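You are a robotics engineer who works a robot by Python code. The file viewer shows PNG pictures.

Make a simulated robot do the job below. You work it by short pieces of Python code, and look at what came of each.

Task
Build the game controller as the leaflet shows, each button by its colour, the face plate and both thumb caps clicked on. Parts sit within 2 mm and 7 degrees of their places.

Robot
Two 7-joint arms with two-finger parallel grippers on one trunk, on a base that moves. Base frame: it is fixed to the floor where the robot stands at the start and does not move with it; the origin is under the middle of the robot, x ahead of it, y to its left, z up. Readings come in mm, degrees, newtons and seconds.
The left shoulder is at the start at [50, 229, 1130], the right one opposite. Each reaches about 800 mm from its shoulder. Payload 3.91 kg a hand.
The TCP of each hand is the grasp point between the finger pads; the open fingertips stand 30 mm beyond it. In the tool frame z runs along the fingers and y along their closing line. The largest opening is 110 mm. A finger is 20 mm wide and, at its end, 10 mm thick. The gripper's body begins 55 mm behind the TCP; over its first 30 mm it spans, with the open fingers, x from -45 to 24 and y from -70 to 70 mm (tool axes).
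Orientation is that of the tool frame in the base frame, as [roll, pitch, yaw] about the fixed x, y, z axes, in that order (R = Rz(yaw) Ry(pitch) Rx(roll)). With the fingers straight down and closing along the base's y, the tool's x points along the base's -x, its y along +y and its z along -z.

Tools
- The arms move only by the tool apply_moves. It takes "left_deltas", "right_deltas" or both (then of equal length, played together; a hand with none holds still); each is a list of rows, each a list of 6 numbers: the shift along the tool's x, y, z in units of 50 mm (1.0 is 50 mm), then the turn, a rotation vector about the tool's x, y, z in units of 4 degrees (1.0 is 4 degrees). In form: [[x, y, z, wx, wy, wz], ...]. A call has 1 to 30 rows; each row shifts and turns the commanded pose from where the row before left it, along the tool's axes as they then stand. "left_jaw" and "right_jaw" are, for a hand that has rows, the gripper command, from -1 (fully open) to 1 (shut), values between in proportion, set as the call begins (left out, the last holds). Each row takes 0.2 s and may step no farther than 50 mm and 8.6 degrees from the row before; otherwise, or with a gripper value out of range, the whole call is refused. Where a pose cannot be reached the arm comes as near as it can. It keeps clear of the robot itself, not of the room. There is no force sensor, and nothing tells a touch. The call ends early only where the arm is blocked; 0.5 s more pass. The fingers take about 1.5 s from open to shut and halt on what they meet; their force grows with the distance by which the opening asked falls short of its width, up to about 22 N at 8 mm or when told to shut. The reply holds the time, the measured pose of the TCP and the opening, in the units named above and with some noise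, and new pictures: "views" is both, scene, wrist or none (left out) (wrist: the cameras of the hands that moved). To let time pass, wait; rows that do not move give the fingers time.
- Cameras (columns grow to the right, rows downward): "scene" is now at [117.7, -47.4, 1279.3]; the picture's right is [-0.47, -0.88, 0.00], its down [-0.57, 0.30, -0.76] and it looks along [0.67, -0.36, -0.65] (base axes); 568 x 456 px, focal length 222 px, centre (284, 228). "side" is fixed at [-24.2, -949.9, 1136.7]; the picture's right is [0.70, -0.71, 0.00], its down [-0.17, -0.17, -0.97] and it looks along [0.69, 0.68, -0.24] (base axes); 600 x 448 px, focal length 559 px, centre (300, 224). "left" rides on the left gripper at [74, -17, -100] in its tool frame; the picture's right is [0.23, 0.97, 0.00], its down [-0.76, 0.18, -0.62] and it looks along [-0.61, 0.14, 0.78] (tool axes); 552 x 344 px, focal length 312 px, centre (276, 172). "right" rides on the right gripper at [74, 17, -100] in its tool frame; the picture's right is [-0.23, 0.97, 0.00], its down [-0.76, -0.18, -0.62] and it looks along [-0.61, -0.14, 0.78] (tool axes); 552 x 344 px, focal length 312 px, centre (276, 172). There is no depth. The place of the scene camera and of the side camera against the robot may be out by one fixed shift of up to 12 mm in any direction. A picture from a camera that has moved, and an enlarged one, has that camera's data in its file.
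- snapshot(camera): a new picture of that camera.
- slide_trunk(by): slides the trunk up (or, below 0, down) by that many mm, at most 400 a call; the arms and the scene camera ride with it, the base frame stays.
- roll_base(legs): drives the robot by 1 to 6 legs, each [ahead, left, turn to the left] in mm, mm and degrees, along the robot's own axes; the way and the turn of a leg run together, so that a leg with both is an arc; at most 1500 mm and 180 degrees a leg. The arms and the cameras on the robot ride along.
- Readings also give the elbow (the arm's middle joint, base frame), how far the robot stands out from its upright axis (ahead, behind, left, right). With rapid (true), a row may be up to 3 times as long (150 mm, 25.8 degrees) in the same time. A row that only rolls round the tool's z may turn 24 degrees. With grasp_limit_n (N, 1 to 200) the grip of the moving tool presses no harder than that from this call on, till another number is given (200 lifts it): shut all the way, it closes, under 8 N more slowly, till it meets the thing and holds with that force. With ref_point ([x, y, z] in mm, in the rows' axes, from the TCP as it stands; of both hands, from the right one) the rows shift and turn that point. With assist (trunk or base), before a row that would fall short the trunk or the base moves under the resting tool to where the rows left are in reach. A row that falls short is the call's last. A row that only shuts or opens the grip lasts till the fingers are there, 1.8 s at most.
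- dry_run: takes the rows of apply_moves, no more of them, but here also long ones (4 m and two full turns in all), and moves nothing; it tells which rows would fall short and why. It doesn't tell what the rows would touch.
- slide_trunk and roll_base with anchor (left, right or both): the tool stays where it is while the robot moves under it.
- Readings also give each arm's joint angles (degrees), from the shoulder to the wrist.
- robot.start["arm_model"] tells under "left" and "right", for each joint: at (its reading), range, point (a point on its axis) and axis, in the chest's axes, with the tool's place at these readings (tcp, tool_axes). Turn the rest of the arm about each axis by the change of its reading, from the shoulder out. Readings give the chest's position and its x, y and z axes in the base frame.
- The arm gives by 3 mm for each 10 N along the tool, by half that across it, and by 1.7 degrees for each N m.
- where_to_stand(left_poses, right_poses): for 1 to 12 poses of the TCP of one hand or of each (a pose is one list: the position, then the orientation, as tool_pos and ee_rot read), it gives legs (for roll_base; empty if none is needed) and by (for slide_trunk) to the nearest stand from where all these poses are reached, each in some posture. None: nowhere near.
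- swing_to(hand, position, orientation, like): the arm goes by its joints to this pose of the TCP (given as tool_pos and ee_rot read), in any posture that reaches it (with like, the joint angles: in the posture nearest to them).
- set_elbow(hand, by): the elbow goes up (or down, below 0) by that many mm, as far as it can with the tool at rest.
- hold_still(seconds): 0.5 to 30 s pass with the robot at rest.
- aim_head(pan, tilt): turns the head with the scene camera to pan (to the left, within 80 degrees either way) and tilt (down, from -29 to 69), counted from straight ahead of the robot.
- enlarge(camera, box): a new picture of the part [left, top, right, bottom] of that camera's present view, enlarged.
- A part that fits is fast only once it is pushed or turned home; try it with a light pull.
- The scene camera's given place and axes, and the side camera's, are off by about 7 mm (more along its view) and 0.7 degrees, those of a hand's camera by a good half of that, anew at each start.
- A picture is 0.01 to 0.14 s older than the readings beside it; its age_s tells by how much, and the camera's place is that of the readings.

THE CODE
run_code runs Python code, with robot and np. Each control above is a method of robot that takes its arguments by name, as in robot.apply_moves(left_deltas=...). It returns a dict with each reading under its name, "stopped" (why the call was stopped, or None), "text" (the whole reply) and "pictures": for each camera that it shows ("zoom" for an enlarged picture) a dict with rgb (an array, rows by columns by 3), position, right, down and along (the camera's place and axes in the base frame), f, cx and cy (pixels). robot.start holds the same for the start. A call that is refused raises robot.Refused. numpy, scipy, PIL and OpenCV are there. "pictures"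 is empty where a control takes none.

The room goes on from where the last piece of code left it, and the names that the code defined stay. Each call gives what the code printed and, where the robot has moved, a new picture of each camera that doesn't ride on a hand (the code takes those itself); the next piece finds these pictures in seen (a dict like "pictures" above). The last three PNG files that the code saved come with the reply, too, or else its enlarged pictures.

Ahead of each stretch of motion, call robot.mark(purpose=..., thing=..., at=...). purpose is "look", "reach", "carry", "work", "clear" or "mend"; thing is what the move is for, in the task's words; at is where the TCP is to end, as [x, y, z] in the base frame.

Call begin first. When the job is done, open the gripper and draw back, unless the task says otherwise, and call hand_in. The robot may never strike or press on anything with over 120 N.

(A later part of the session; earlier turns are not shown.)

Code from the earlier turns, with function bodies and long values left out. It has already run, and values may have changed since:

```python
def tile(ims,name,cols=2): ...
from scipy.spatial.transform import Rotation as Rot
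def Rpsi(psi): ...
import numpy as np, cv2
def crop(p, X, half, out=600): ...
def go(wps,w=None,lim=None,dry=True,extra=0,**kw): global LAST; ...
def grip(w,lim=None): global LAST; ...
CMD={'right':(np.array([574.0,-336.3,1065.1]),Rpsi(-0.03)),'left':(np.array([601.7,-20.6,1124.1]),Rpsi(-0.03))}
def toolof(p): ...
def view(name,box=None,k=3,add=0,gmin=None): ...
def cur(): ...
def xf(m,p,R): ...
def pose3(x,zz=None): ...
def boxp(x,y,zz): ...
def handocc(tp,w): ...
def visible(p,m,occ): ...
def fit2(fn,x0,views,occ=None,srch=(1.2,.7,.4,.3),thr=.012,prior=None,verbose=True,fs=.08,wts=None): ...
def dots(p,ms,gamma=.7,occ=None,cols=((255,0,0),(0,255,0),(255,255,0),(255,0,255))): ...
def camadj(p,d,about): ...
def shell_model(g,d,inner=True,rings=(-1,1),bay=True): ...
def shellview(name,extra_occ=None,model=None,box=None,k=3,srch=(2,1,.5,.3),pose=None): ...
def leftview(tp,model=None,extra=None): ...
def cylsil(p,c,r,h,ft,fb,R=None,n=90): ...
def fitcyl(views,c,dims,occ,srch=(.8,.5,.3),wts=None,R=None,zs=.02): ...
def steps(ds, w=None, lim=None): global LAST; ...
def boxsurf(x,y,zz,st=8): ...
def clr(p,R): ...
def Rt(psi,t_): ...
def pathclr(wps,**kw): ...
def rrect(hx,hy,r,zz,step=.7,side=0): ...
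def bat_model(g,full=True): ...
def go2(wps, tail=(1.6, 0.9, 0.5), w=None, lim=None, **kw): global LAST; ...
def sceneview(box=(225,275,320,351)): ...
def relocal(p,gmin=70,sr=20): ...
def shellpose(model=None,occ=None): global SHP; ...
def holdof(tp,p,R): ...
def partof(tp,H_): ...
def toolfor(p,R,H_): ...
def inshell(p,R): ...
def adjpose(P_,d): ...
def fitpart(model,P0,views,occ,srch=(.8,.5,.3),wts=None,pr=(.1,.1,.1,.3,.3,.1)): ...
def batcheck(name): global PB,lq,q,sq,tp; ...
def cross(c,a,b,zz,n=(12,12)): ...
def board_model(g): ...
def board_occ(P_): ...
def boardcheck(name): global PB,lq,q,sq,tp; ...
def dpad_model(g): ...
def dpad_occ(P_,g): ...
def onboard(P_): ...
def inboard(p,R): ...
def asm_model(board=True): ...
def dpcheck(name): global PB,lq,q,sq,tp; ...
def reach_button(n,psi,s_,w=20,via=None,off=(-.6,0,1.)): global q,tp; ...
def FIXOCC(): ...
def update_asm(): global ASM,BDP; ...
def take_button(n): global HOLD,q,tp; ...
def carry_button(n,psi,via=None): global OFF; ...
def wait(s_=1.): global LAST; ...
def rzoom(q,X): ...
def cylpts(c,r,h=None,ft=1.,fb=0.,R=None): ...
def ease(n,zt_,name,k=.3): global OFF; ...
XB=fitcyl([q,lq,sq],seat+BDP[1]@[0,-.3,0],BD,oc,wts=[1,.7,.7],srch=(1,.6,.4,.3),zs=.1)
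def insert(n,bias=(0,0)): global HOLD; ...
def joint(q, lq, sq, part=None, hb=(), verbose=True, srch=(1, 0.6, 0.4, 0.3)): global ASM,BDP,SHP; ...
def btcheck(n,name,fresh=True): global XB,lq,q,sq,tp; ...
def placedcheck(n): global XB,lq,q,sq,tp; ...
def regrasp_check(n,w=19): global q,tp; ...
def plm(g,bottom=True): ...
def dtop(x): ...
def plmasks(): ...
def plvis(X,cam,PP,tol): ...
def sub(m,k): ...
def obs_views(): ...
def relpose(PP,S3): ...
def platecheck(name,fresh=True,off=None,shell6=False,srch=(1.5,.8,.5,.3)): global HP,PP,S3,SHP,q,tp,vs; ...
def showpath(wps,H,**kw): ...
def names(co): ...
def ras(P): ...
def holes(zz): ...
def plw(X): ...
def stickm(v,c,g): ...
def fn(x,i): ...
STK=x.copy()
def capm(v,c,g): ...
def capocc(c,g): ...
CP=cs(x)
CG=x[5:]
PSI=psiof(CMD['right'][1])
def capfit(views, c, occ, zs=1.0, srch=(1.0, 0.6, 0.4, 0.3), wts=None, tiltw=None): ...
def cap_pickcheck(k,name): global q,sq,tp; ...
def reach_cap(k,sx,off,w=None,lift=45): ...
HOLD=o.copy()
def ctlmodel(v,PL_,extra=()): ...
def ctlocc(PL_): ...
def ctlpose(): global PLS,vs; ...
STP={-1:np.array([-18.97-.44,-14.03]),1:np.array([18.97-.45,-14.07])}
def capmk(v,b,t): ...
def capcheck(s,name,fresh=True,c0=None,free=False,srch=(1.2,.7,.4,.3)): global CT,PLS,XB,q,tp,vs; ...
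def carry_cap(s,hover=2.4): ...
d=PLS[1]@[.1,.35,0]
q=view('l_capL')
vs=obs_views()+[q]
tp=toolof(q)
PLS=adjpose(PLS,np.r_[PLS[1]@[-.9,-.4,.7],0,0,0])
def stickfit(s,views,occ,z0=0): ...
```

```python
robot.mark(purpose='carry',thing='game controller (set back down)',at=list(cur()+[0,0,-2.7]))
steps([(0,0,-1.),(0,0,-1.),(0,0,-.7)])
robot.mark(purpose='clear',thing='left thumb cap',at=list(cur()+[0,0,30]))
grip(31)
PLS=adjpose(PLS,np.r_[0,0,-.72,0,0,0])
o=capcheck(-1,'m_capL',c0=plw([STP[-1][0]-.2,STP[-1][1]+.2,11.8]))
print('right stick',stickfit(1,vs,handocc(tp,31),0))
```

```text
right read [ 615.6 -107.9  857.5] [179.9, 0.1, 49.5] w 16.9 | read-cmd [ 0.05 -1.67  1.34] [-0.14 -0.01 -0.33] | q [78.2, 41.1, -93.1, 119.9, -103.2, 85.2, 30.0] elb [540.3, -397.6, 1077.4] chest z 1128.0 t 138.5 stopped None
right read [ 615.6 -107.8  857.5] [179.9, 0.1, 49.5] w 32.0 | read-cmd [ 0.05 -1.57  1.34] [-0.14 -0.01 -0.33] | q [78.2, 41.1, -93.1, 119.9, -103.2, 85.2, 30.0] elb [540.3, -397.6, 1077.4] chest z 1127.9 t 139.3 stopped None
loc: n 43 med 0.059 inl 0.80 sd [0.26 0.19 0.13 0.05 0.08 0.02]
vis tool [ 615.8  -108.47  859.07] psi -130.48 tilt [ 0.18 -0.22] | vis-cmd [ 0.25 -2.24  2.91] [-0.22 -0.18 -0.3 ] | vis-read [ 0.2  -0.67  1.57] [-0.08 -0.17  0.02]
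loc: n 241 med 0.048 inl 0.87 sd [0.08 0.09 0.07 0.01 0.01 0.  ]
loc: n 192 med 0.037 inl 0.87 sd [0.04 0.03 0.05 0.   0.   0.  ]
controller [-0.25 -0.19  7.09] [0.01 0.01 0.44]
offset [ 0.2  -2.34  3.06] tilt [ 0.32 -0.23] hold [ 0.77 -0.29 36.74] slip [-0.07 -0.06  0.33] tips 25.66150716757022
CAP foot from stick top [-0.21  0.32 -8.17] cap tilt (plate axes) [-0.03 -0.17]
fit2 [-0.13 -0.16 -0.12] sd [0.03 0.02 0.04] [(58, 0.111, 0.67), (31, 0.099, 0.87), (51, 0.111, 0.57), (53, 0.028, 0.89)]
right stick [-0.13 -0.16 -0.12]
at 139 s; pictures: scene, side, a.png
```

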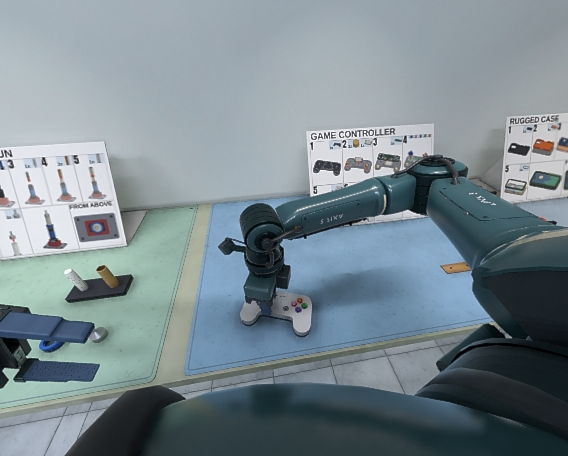

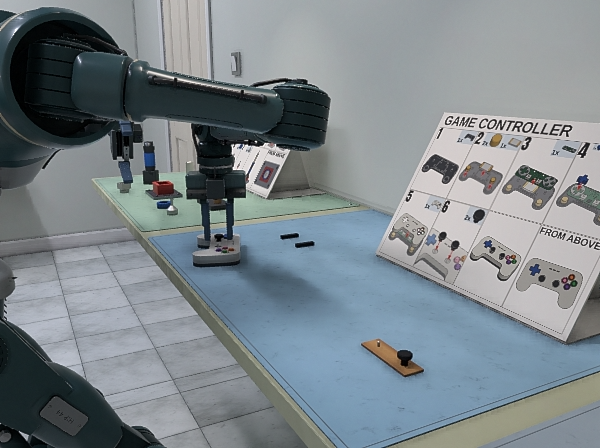

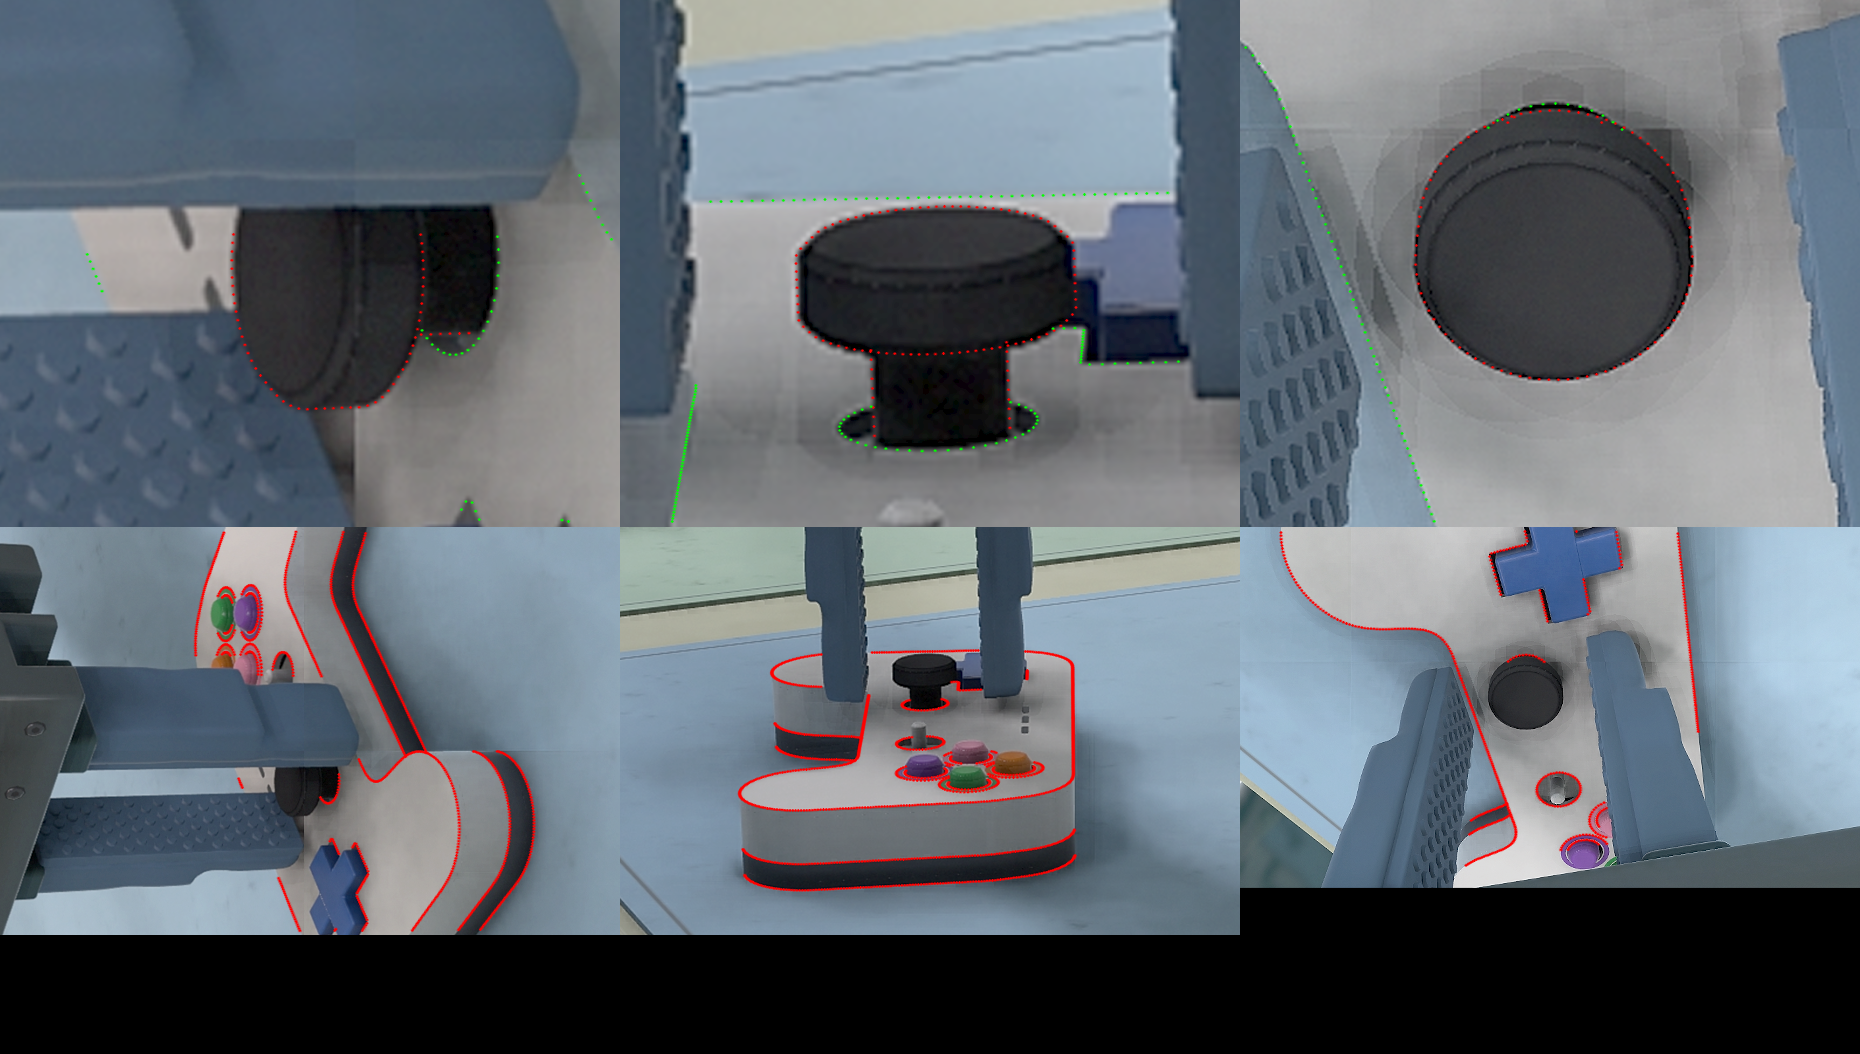

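```python
STP[1]=STP[1]+[-.13,-.16];STP[-1]=STP[-1]+[-.2,.3]
CAPOCC=capocc(np.array([*STP[-1],11.83]),CG)
CP[1]=CP[1]+[0,0,0]
def reach_cap(k,sx,off,w=None,lift=45,hz=36.8):
    g=CP[k]+[0,0,hz]-Rpsi(PSI)@[sx,0,0]-np.array(off)
    wps=[(cur()+[0,0,lift],None),(g+[0,0,45],PSI),(g,PSI)];pc=pathclr(wps,blend=25);print(pc);assert min(c for c,_ in pc)>15
    robot.mark(purpose='reach',thing='second thumb cap',at=list(g))
    go(wps,w=w,blend=25,acc=11)
    return cap_pickcheck(k,'p_cap%d'%k)
o,x=reach_cap(1,-2.8,(-.6,-.6,1.8),lift=45,hz=37.)
```

```text
[(255, 31), (265, 53), (260, 67), (242, 66), (226, 65), (218, 64), (214, 62), (210, 61), (206, 60), (202, 59), (199, 58), (195, 57), (191, 56), (187, 55), (175, 34), (166, 15), (163, 9)]
18 rows right read [ 482.2 -628.2  844.9] [-180.0, 0.1, 49.5] w 32.0 | read-cmd [-1.71 -0.08  2.02] [-0.08  0.06 -0.33] | q [78.3, 107.7, -99.9, 88.3, -85.7, 69.1, -70.1] elb [226.5, -509.3, 1142.1] chest z 1127.9 t 143.3 stopped None
loc: n 39 med 0.060 inl 0.79 sd [0.27 0.2  0.22 0.07 0.09 0.03]
vis tool [ 482.43 -627.21  847.05] psi -130.46 tilt [ 0.11 -0.2 ] | vis-cmd [-1.48  0.91  4.17] [-0.2  -0.12 -0.29] | vis-read [0.23 0.99 2.15] [-0.13 -0.18  0.04]
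fit2 [-0.07 -0.03  0.02 -0.   -0.09] sd [0.02 0.02 0.02 0.18 0.18] [(100, 0.07, 0.84), (123, 0.037, 0.96)]
moved [-0.07 -0.03  0.02 -0.   -0.09] in tool [-3.38  1.47 39.36]
at 143 s; pictures: scene, side, b.png
```

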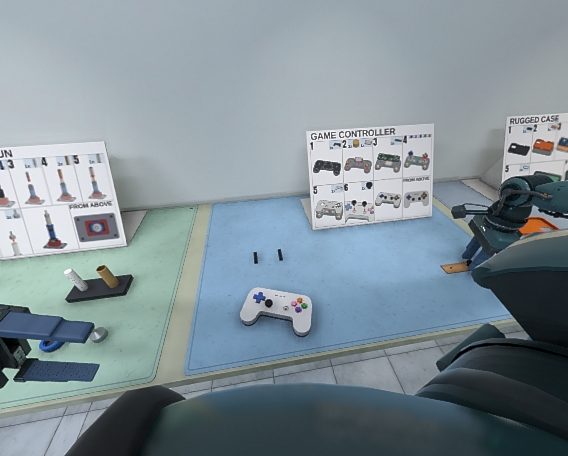

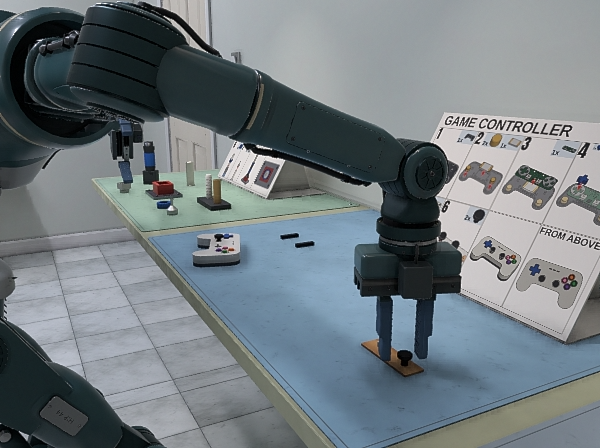

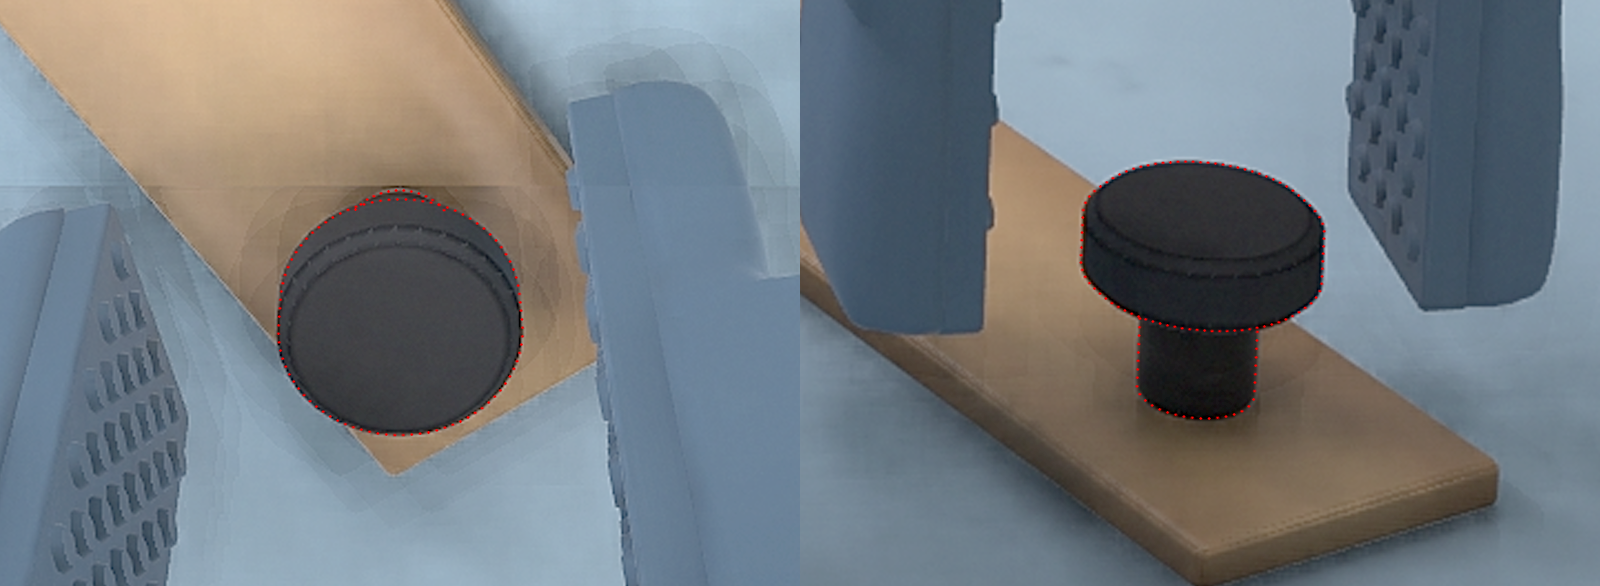

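```python
d=tp[1]@np.array([-.2,1.0,1.6]);steps([tuple(d*.6),tuple(d*.4)]);o,x=cap_pickcheck(1,'p2_cap1')
```

```text
right read [ 482.5 -629.5  842.7] [179.9, 0.0, 49.6] w 32.0 | read-cmd [-2.05 -0.57  1.41] [-0.06 -0.08 -0.23] | q [78.2, 107.4, -100.2, 87.7, -85.4, 68.7, -70.4] elb [229.5, -509.4, 1141.0] chest z 1127.9 t 143.9 stopped None
loc: n 40 med 0.099 inl 0.70 sd [0.64 0.56 0.5  0.17 0.21 0.09]
vis tool [ 483.16 -628.79  845.04] psi -130.45 tilt [ 0.15 -0.19] | vis-cmd [-1.39  0.13  3.75] [-0.18 -0.15 -0.27] | vis-read [0.66 0.71 2.34] [-0.12 -0.07 -0.05]
fit2 [-0.02 -0.01 -0.01  0.02 -0.08] sd [0.02 0.02 0.02 0.18 0.18] [(102, 0.062, 0.89), (123, 0.031, 0.97)]
moved [-0.02 -0.01 -0.01  0.02 -0.08] in tool [-2.64 -0.09 37.36]
at 144 s; pictures: scene, side, b.png
```

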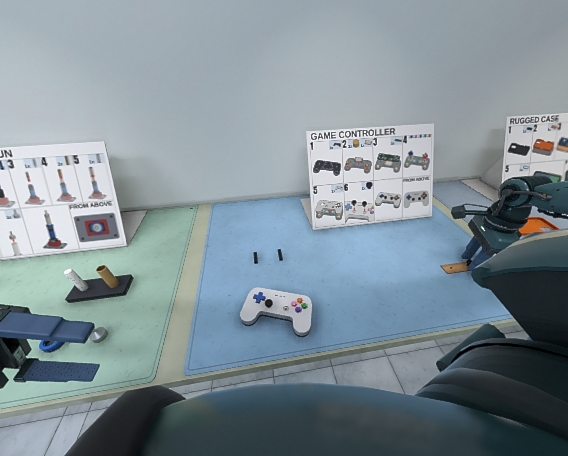

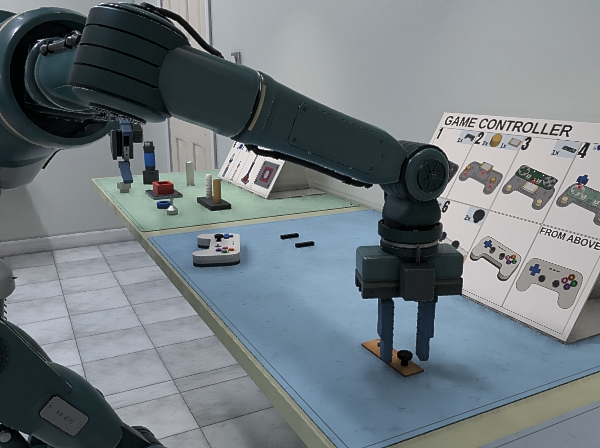

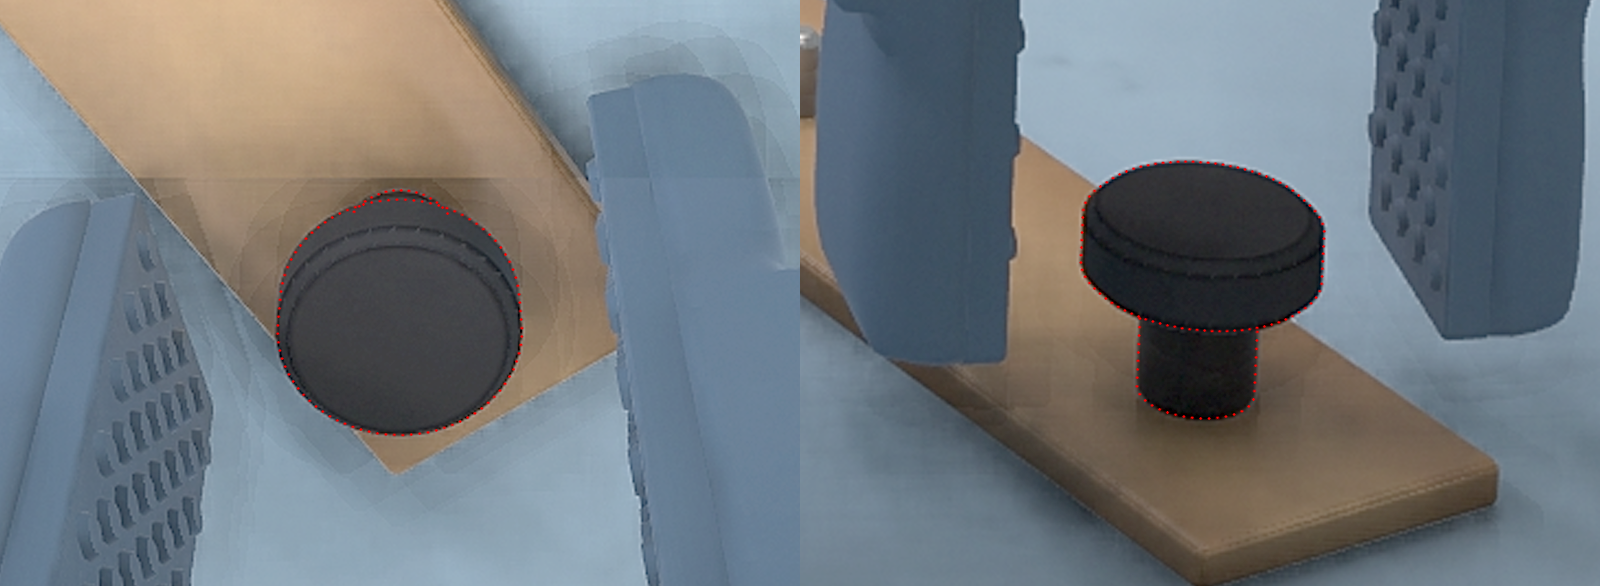

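```python
grip(0,lim=22);o,x=cap_pickcheck(1,'g_cap1');HOLD=o.copy();CT=np.zeros(2)
ms=ctlpose();print('right stick',stickfit(1,vs,[P@PLS[1].T+PLS[0] for P in CAPOCC],0))
```

```text
right read [ 483.  -629.8  842.6] [179.9, 0.0, 49.6] w 16.5 | read-cmd [-1.55 -0.87  1.31] [-0.06 -0.08 -0.23] | q [78.2, 107.3, -100.2, 87.6, -85.4, 68.7, -70.5] elb [228.2, -511.4, 1141.9] chest z 1127.9 t 144.7 stopped None
loc: n 44 med 0.062 inl 0.83 sd [0.26 0.21 0.24 0.08 0.1  0.02]
vis tool [ 483.58 -629.25  844.96] psi -130.46 tilt [ 0.2  -0.06] | vis-cmd [-0.97 -0.33  3.67] [-0.06 -0.2  -0.28] | vis-read [0.58 0.55 2.36] [ 0.   -0.13 -0.06]
fit2 [ 0.14 -0.52  0.06  0.   -0.02] sd [0.03 0.03 0.02 0.19 0.2 ] [(60, 0.054, 0.93), (92, 0.044, 0.89)]
moved [ 0.14 -0.52  0.06  0.   -0.02] in tool [-2.92 -0.21 37.21]
loc: n 269 med 0.048 inl 0.87 sd [0.08 0.09 0.07 0.01 0.01 0.  ]
loc: n 266 med 0.034 inl 0.88 sd [0.03 0.02 0.04 0.   0.   0.  ]
fit2 [ 0.    0.02  0.   -0.    0.    0.  ] sd [0.01 0.01 0.01 0.01 0.01 0.01] [(1600, 0.04, 0.92), (1632, 0.031, 0.99), (1388, 0.046, 0.94)]
[ 614.28 -131.78    7.09] (array([-0.27, -0.2 ,  7.09]), array([0.01, 0.01, 0.44]))
fit2 [-0.12 -0.01 -0.05] sd [0.04 0.03 0.04] [(55, 0.165, 0.47), (53, 0.084, 0.75), (50, 0.063, 0.7)]
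right stick [-0.12 -0.01 -0.05]
at 145 s; pictures: scene, side, b.png
```

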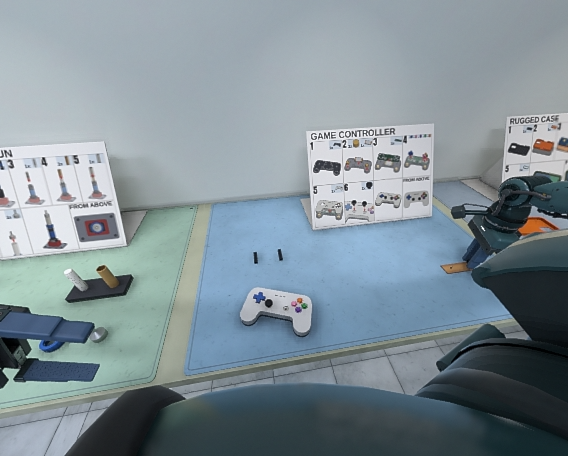

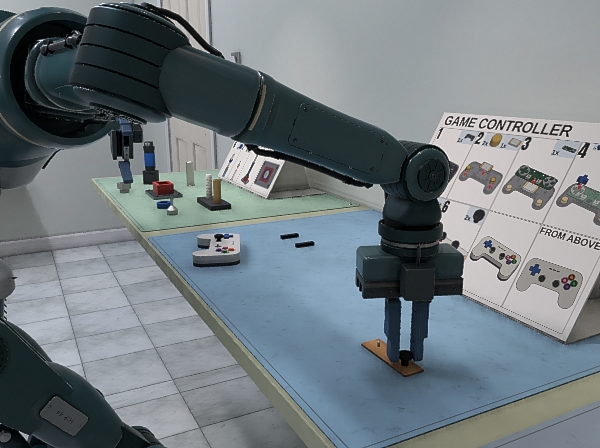

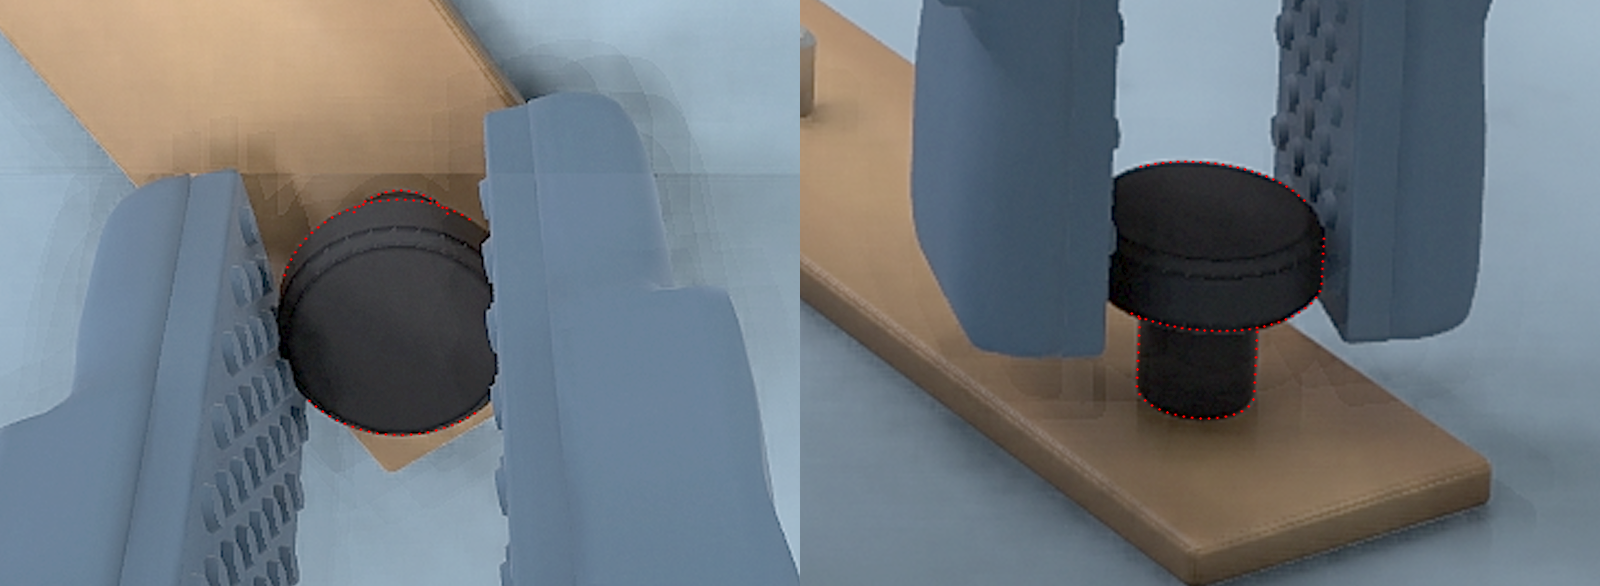

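```python
STP[1]=STP[1]+[-.05,0];OM=np.array([0,-2.,2.5]);o=carry_cap(1,hover=2.5)
```

```text
[(165, 16), (176, 37), (190, 67), (196, 70), (201, 71), (205, 71), (210, 71), (215, 72), (220, 72), (225, 73), (229, 73), (235, 73), (247, 74), (264, 74), (267, 58), (258, 40), (256, 34)]
21 rows right read [ 593.8 -134.2  868.4] [179.9, 0.0, 49.5] w 16.5 | read-cmd [ 0.14 -1.47  0.54] [-0.06 -0.08 -0.33] | q [78.8, 47.6, -92.4, 126.8, -102.5, 86.1, 30.2] elb [518.7, -423.7, 1084.1] chest z 1127.4 t 149.0 stopped None
loc: n 56 med 0.079 inl 0.74 sd [0.38 0.16 0.13 0.04 0.11 0.03]
vis tool [ 593.1  -134.34  870.9 ] psi -130.44 tilt [ 0.22 -0.11] | vis-cmd [-0.57 -1.62  3.04] [-0.11 -0.22 -0.27] | vis-read [-0.7  -0.14  2.5 ] [-0.05 -0.14  0.06]
loc: n 217 med 0.056 inl 0.82 sd [0.11 0.13 0.1  0.01 0.01 0.01]
loc: n 217 med 0.044 inl 0.87 sd [0.05 0.03 0.06 0.01 0.   0.  ]
controller [-0.26 -0.2   7.08] [-0.    0.01  0.44]
offset [-0.4 -1.8  3.1] tilt [0.16 0.01] hold [-2.92 -0.25 37.33] slip [ 0.01 -0.04  0.12] tips 37.4037356292323
CAP foot from stick top [ 0.01 -0.42  2.99] cap tilt (plate axes) [ 0.08 -0.05]
at 149 s; pictures: scene, side, a.png
```

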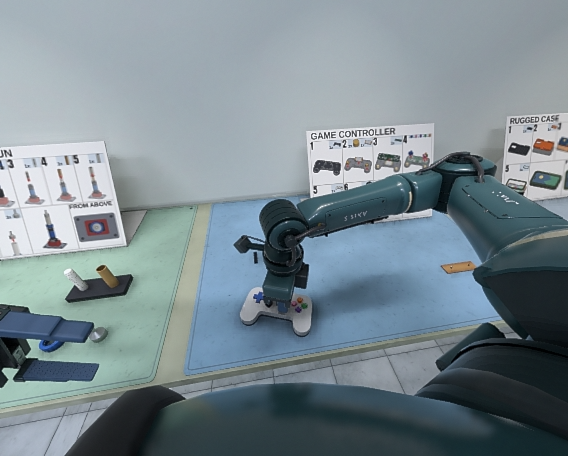

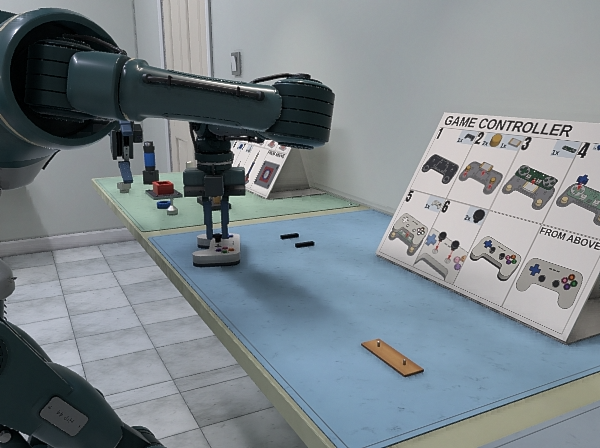

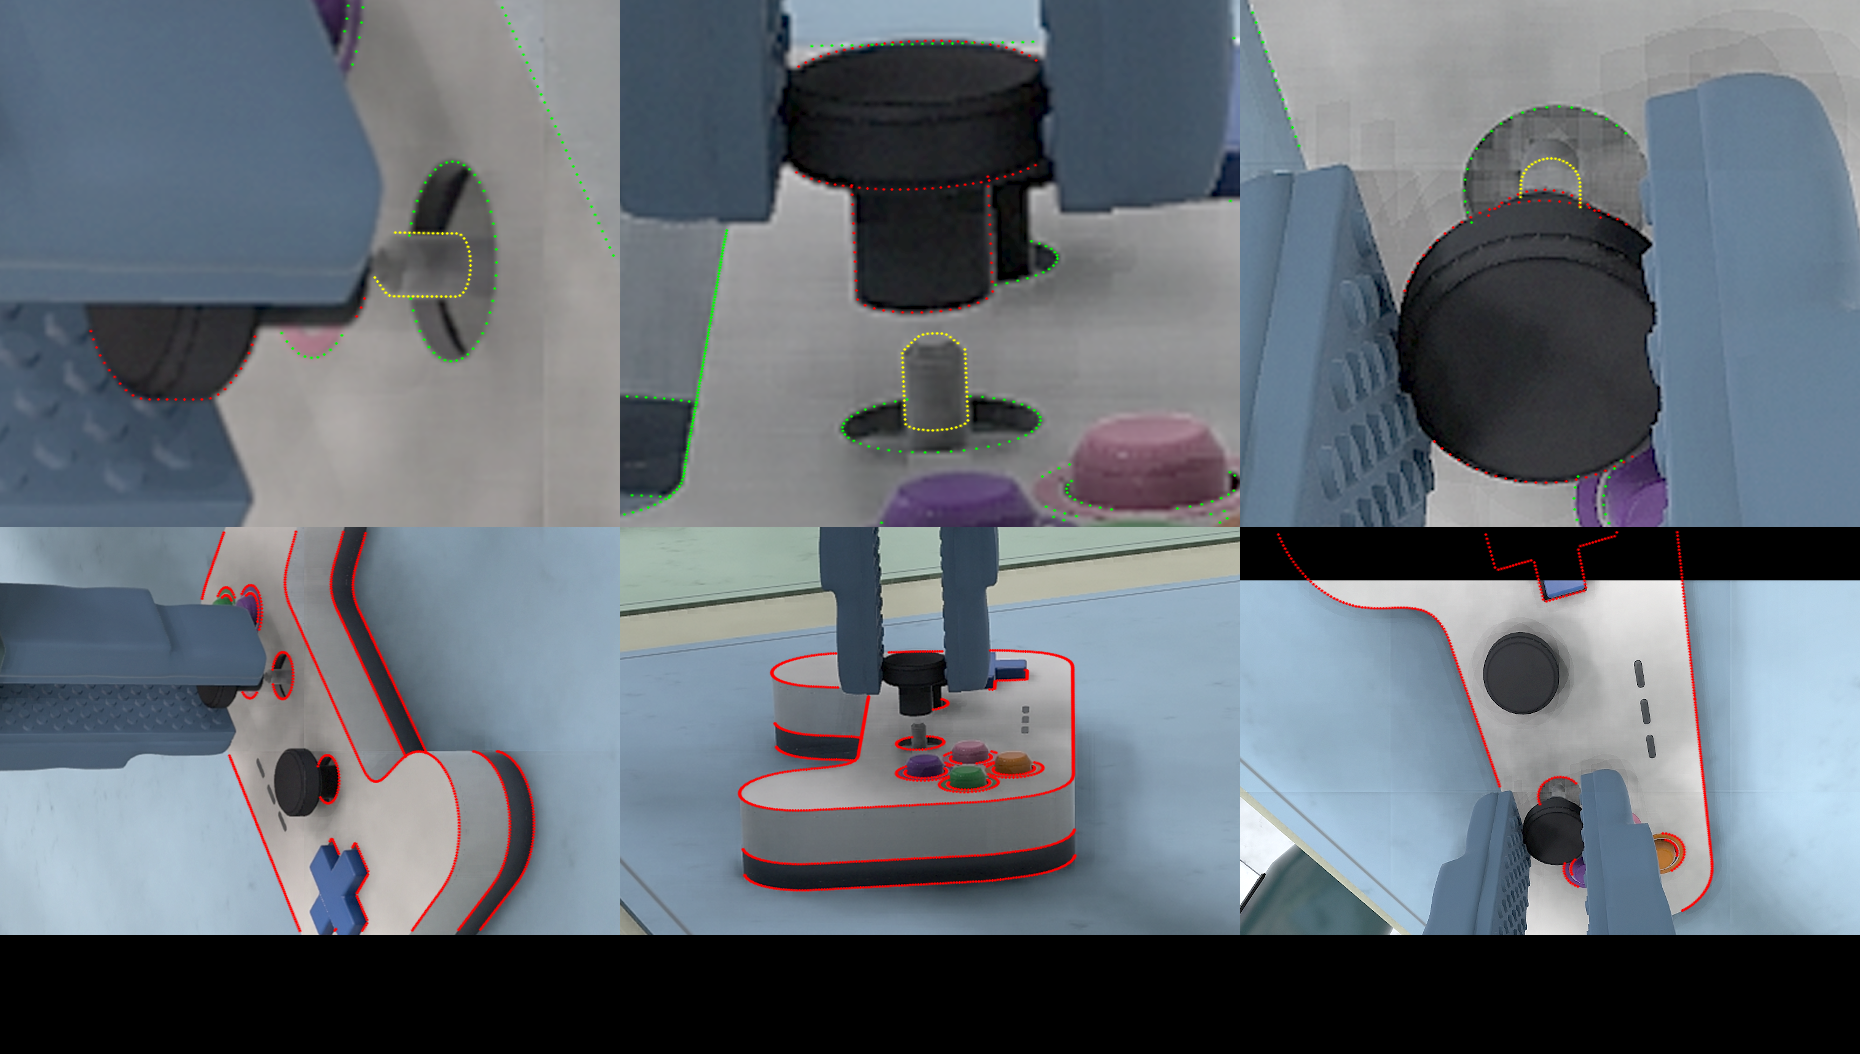

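```python
d=PLS[1]@[0,.25,0]
steps([(d[0],d[1],-1.),(0,0,-1.2),(0,0,-1.),(0,0,-.9),(0,0,-.9)]);o=capcheck(1,'i_capR')
```

```text
right read [ 591.8 -134.6  862.6] [179.9, 0.1, 49.5] w 16.5 | read-cmd [-2.05 -1.71 -0.26] [-0.14 -0.01 -0.33] | q [78.2, 47.7, -92.8, 126.6, -103.3, 85.6, 30.1] elb [522.3, -426.9, 1082.9] chest z 1127.4 t 150.4 stopped None
loc: n 48 med 0.049 inl 0.88 sd [0.21 0.09 0.08 0.03 0.06 0.02]
vis tool [ 592.77 -135.22  864.86] psi -130.46 tilt [ 0.11 -0.18] | vis-cmd [-1.08 -2.34  2.  ] [-0.18 -0.11 -0.28] | vis-read [ 0.97 -0.62  2.26] [-0.04 -0.1   0.04]
loc: n 202 med 0.052 inl 0.85 sd [0.11 0.12 0.09 0.01 0.01 0.01]
loc: n 232 med 0.041 inl 0.86 sd [0.04 0.03 0.06 0.01 0.   0.  ]
controller [-0.25 -0.2   7.07] [0.   0.   0.43]
offset [-1.01 -2.4   2.22] tilt [ 0.13 -0.05] hold [-2.93 -0.32 37.26] slip [-0.01 -0.11  0.04] tips 31.517011814544503
CAP foot from stick top [ 0.91 -0.31 -2.81] cap tilt (plate axes) [-0.25 -0.35]
at 150 s; pictures: scene, side, a.png
```

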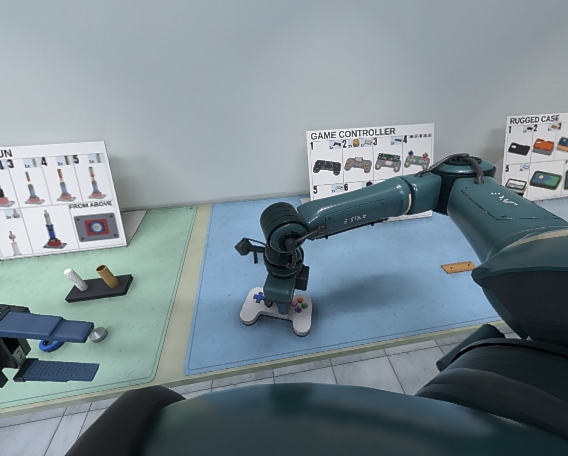

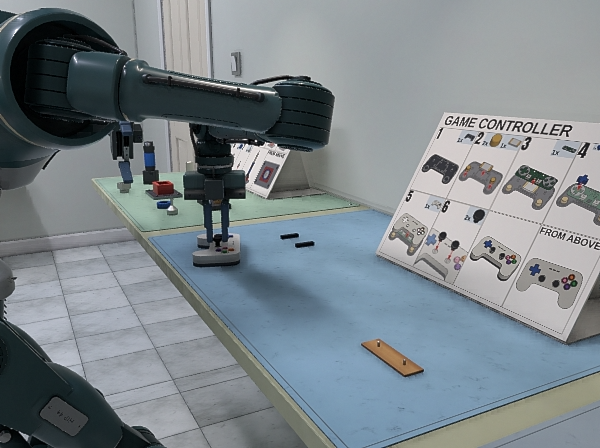

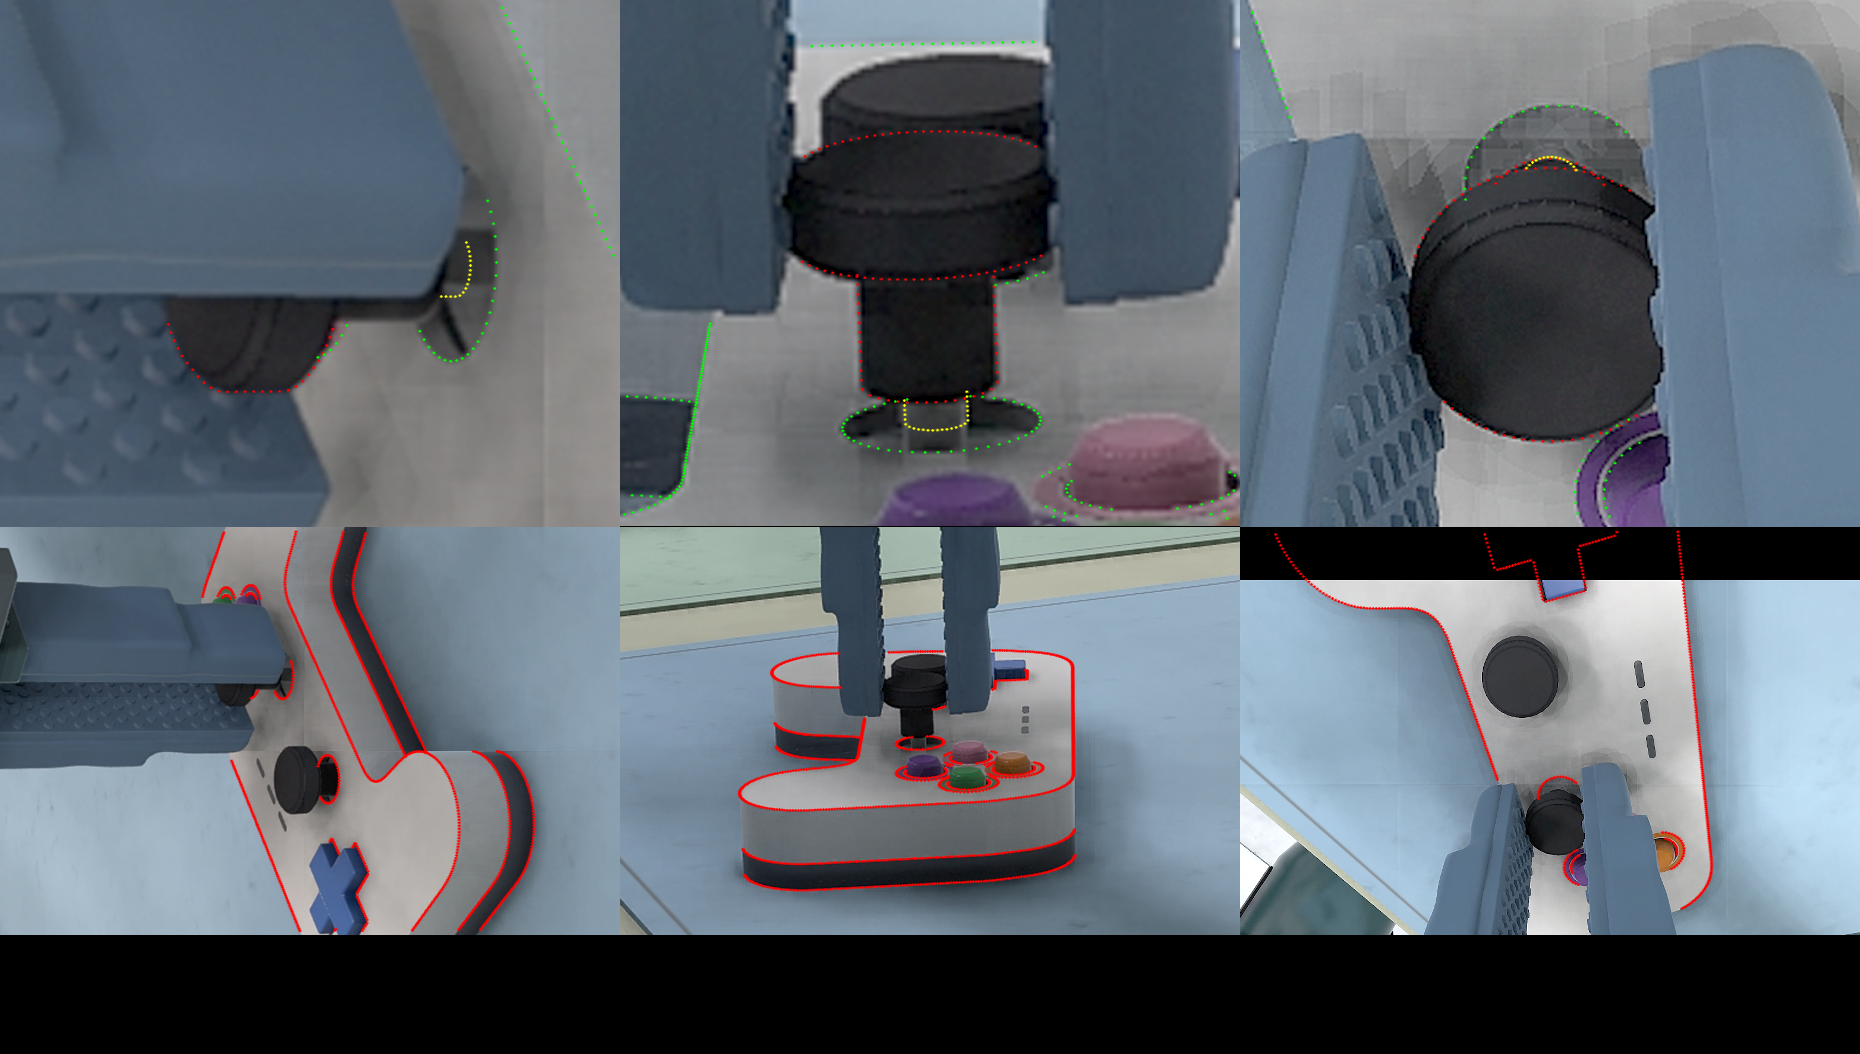

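```python
robot.mark(purpose='work',thing='right thumb cap (press home)',at=list(cur()+[0,0,-10.2]))
d=PLS[1]@[-.1,.3,0]
steps([(d[0],d[1],-1.2)]+[(0,0,-1.5)]*6);o=capcheck(1,'k_capR')
```

```text
right read [ 592.3 -133.4  857.1] [179.8, 0.0, 49.6] w 16.5 | read-cmd [-1.85 -0.4   4.44] [-0.13 -0.15 -0.23] | q [77.4, 47.4, -93.2, 126.1, -104.4, 85.2, 30.0] elb [517.2, -422.1, 1078.5] chest z 1127.8 t 152.0 stopped None
loc: n 12 med 0.108 inl 0.62 sd [4.09 2.34 3.61 0.54 1.51 0.6 ]
vis tool [ 596.34 -132.78  859.5 ] psi -129.12 tilt [-0.97 -0.96] | vis-cmd [2.19 0.22 6.84] [-0.95  0.98  1.05] | vis-read [4.04 0.62 2.4 ] [-0.82  1.13  1.27]
loc: n 195 med 0.054 inl 0.85 sd [0.11 0.13 0.1  0.01 0.01 0.01]
loc: n 222 med 0.034 inl 0.87 sd [0.04 0.02 0.04 0.   0.   0.  ]
controller [-0.29 -0.2   7.05] [-0.03  0.01  0.45]
offset [0.74 0.49 7.64] tilt [-0.42 -1.13] hold [-3.51 -0.22 38.17] slip [-0.59 -0.01  0.95] tips 26.74322342215828
CAP foot from stick top [-1.13 -0.27 -8.41] cap tilt (plate axes) [ 0.71 -2.01]
at 152 s; pictures: scene, side, a.png
```

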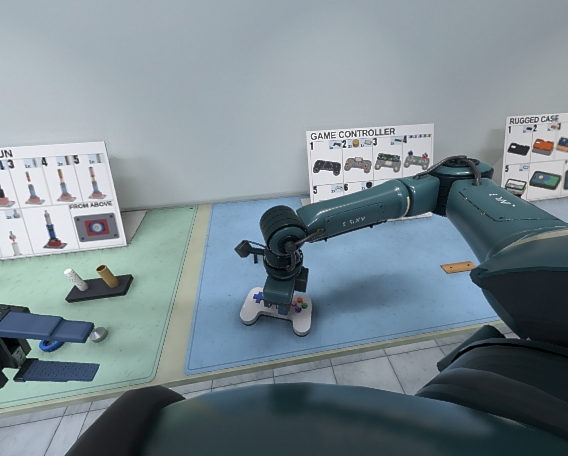

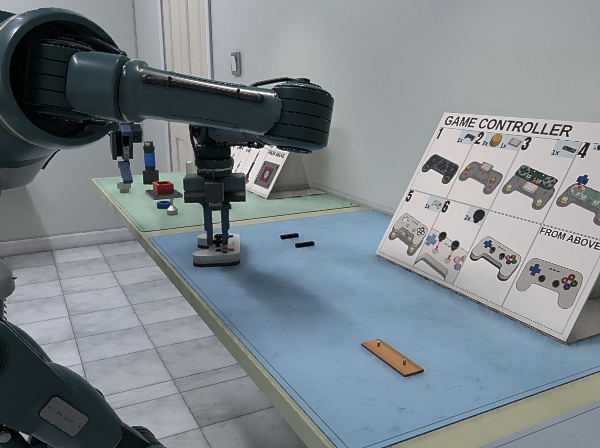

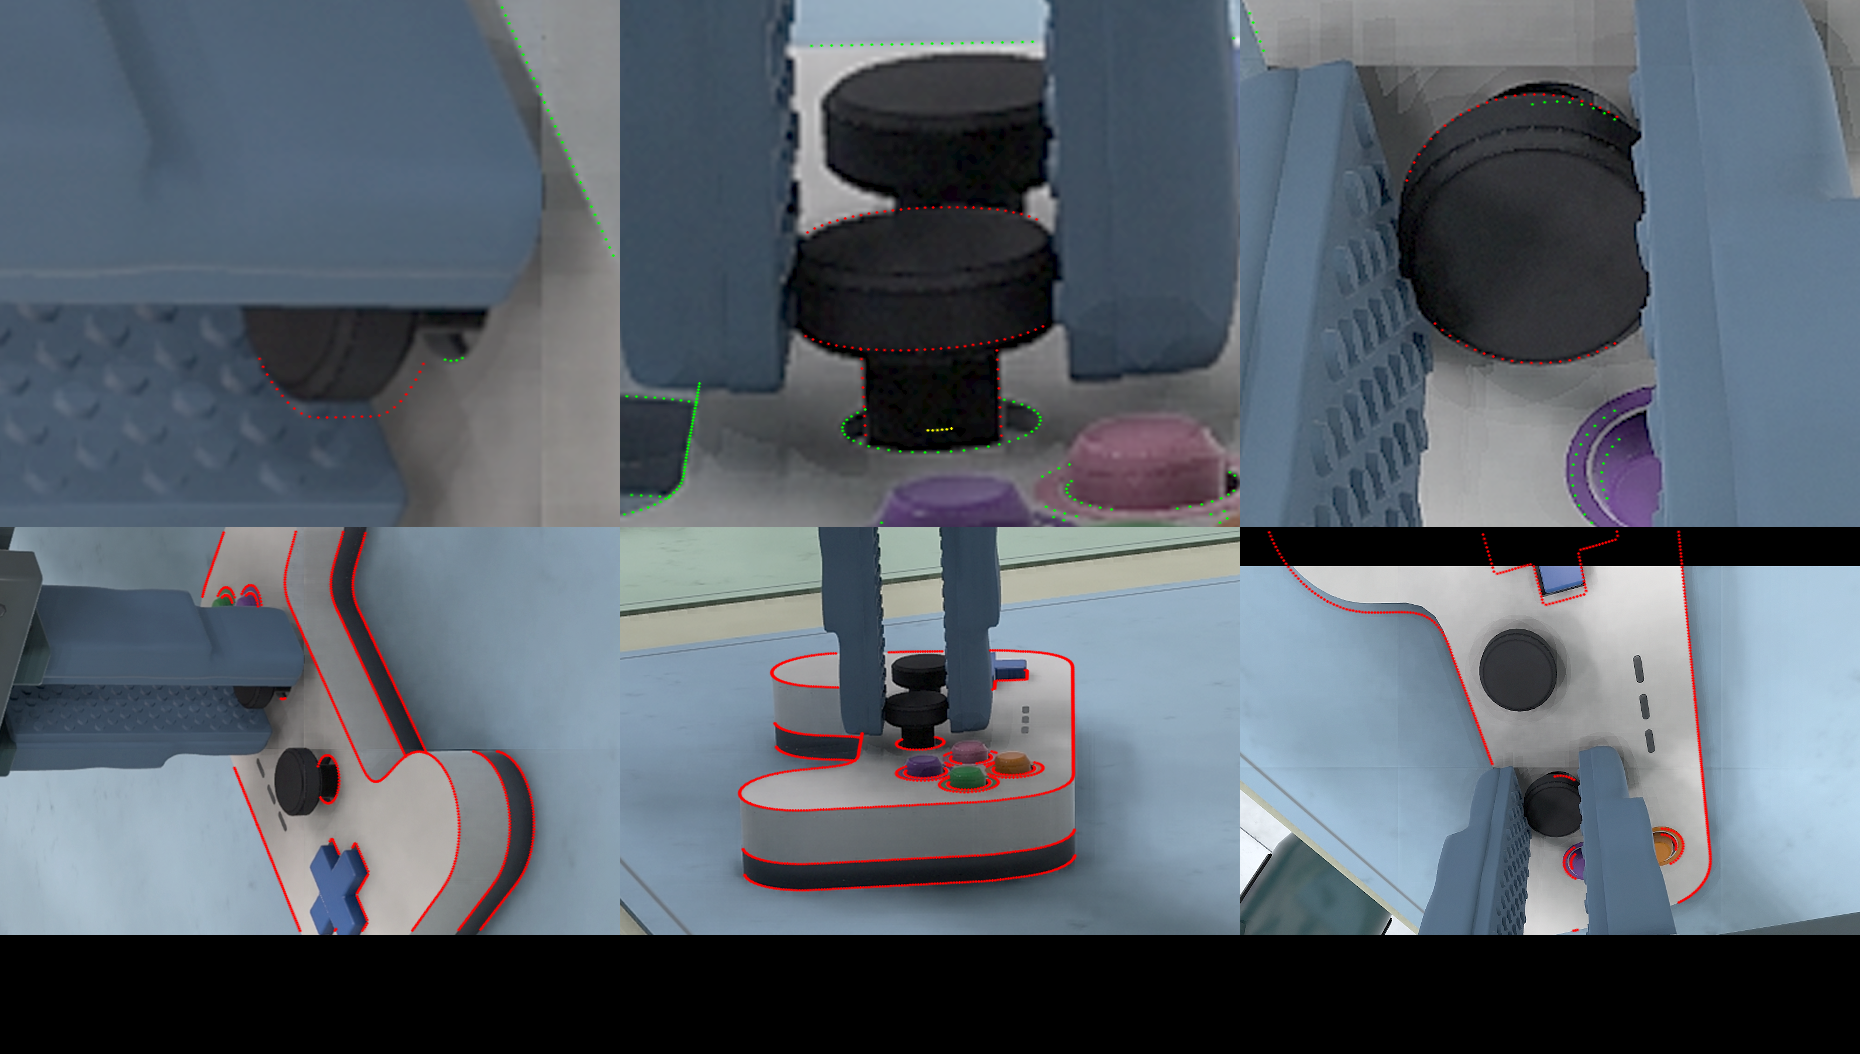

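```python
def settool(q,off,rv=(-.15,-.15,-.28)):
    for _ in range(2):
        t=toolof(q);Rw=Rot.from_rotvec(np.radians(rv)).as_matrix()@CMD['right'][1]
        q=camadj(q,np.r_[cur()+off-t[0],np.degrees(Rot.from_matrix(Rw@t[1].T).as_rotvec())],t[0])
    return q
vs[3]=settool(vs[3],[-.8,-1.3,6.9]);print(toolof(vs[3])[0]-cur());CT=np.zeros(2)
o=capcheck(1,'k_capR',fresh=False)
```

```text
[-0.8 -1.3  6.9]
controller [-0.29 -0.2   7.05] [-0.03  0.01  0.44]
offset [-0.79 -1.58  7.02] tilt [ 0.28 -0.12] hold [-2.95 -0.24 37.25] slip [-0.02 -0.03  0.04] tips 26.116227744697426
CAP foot from stick top [ 0.07 -0.19 -8.2 ] cap tilt (plate axes) [ 0.12 -0.53]
at 152 s; pictures: a.png
```

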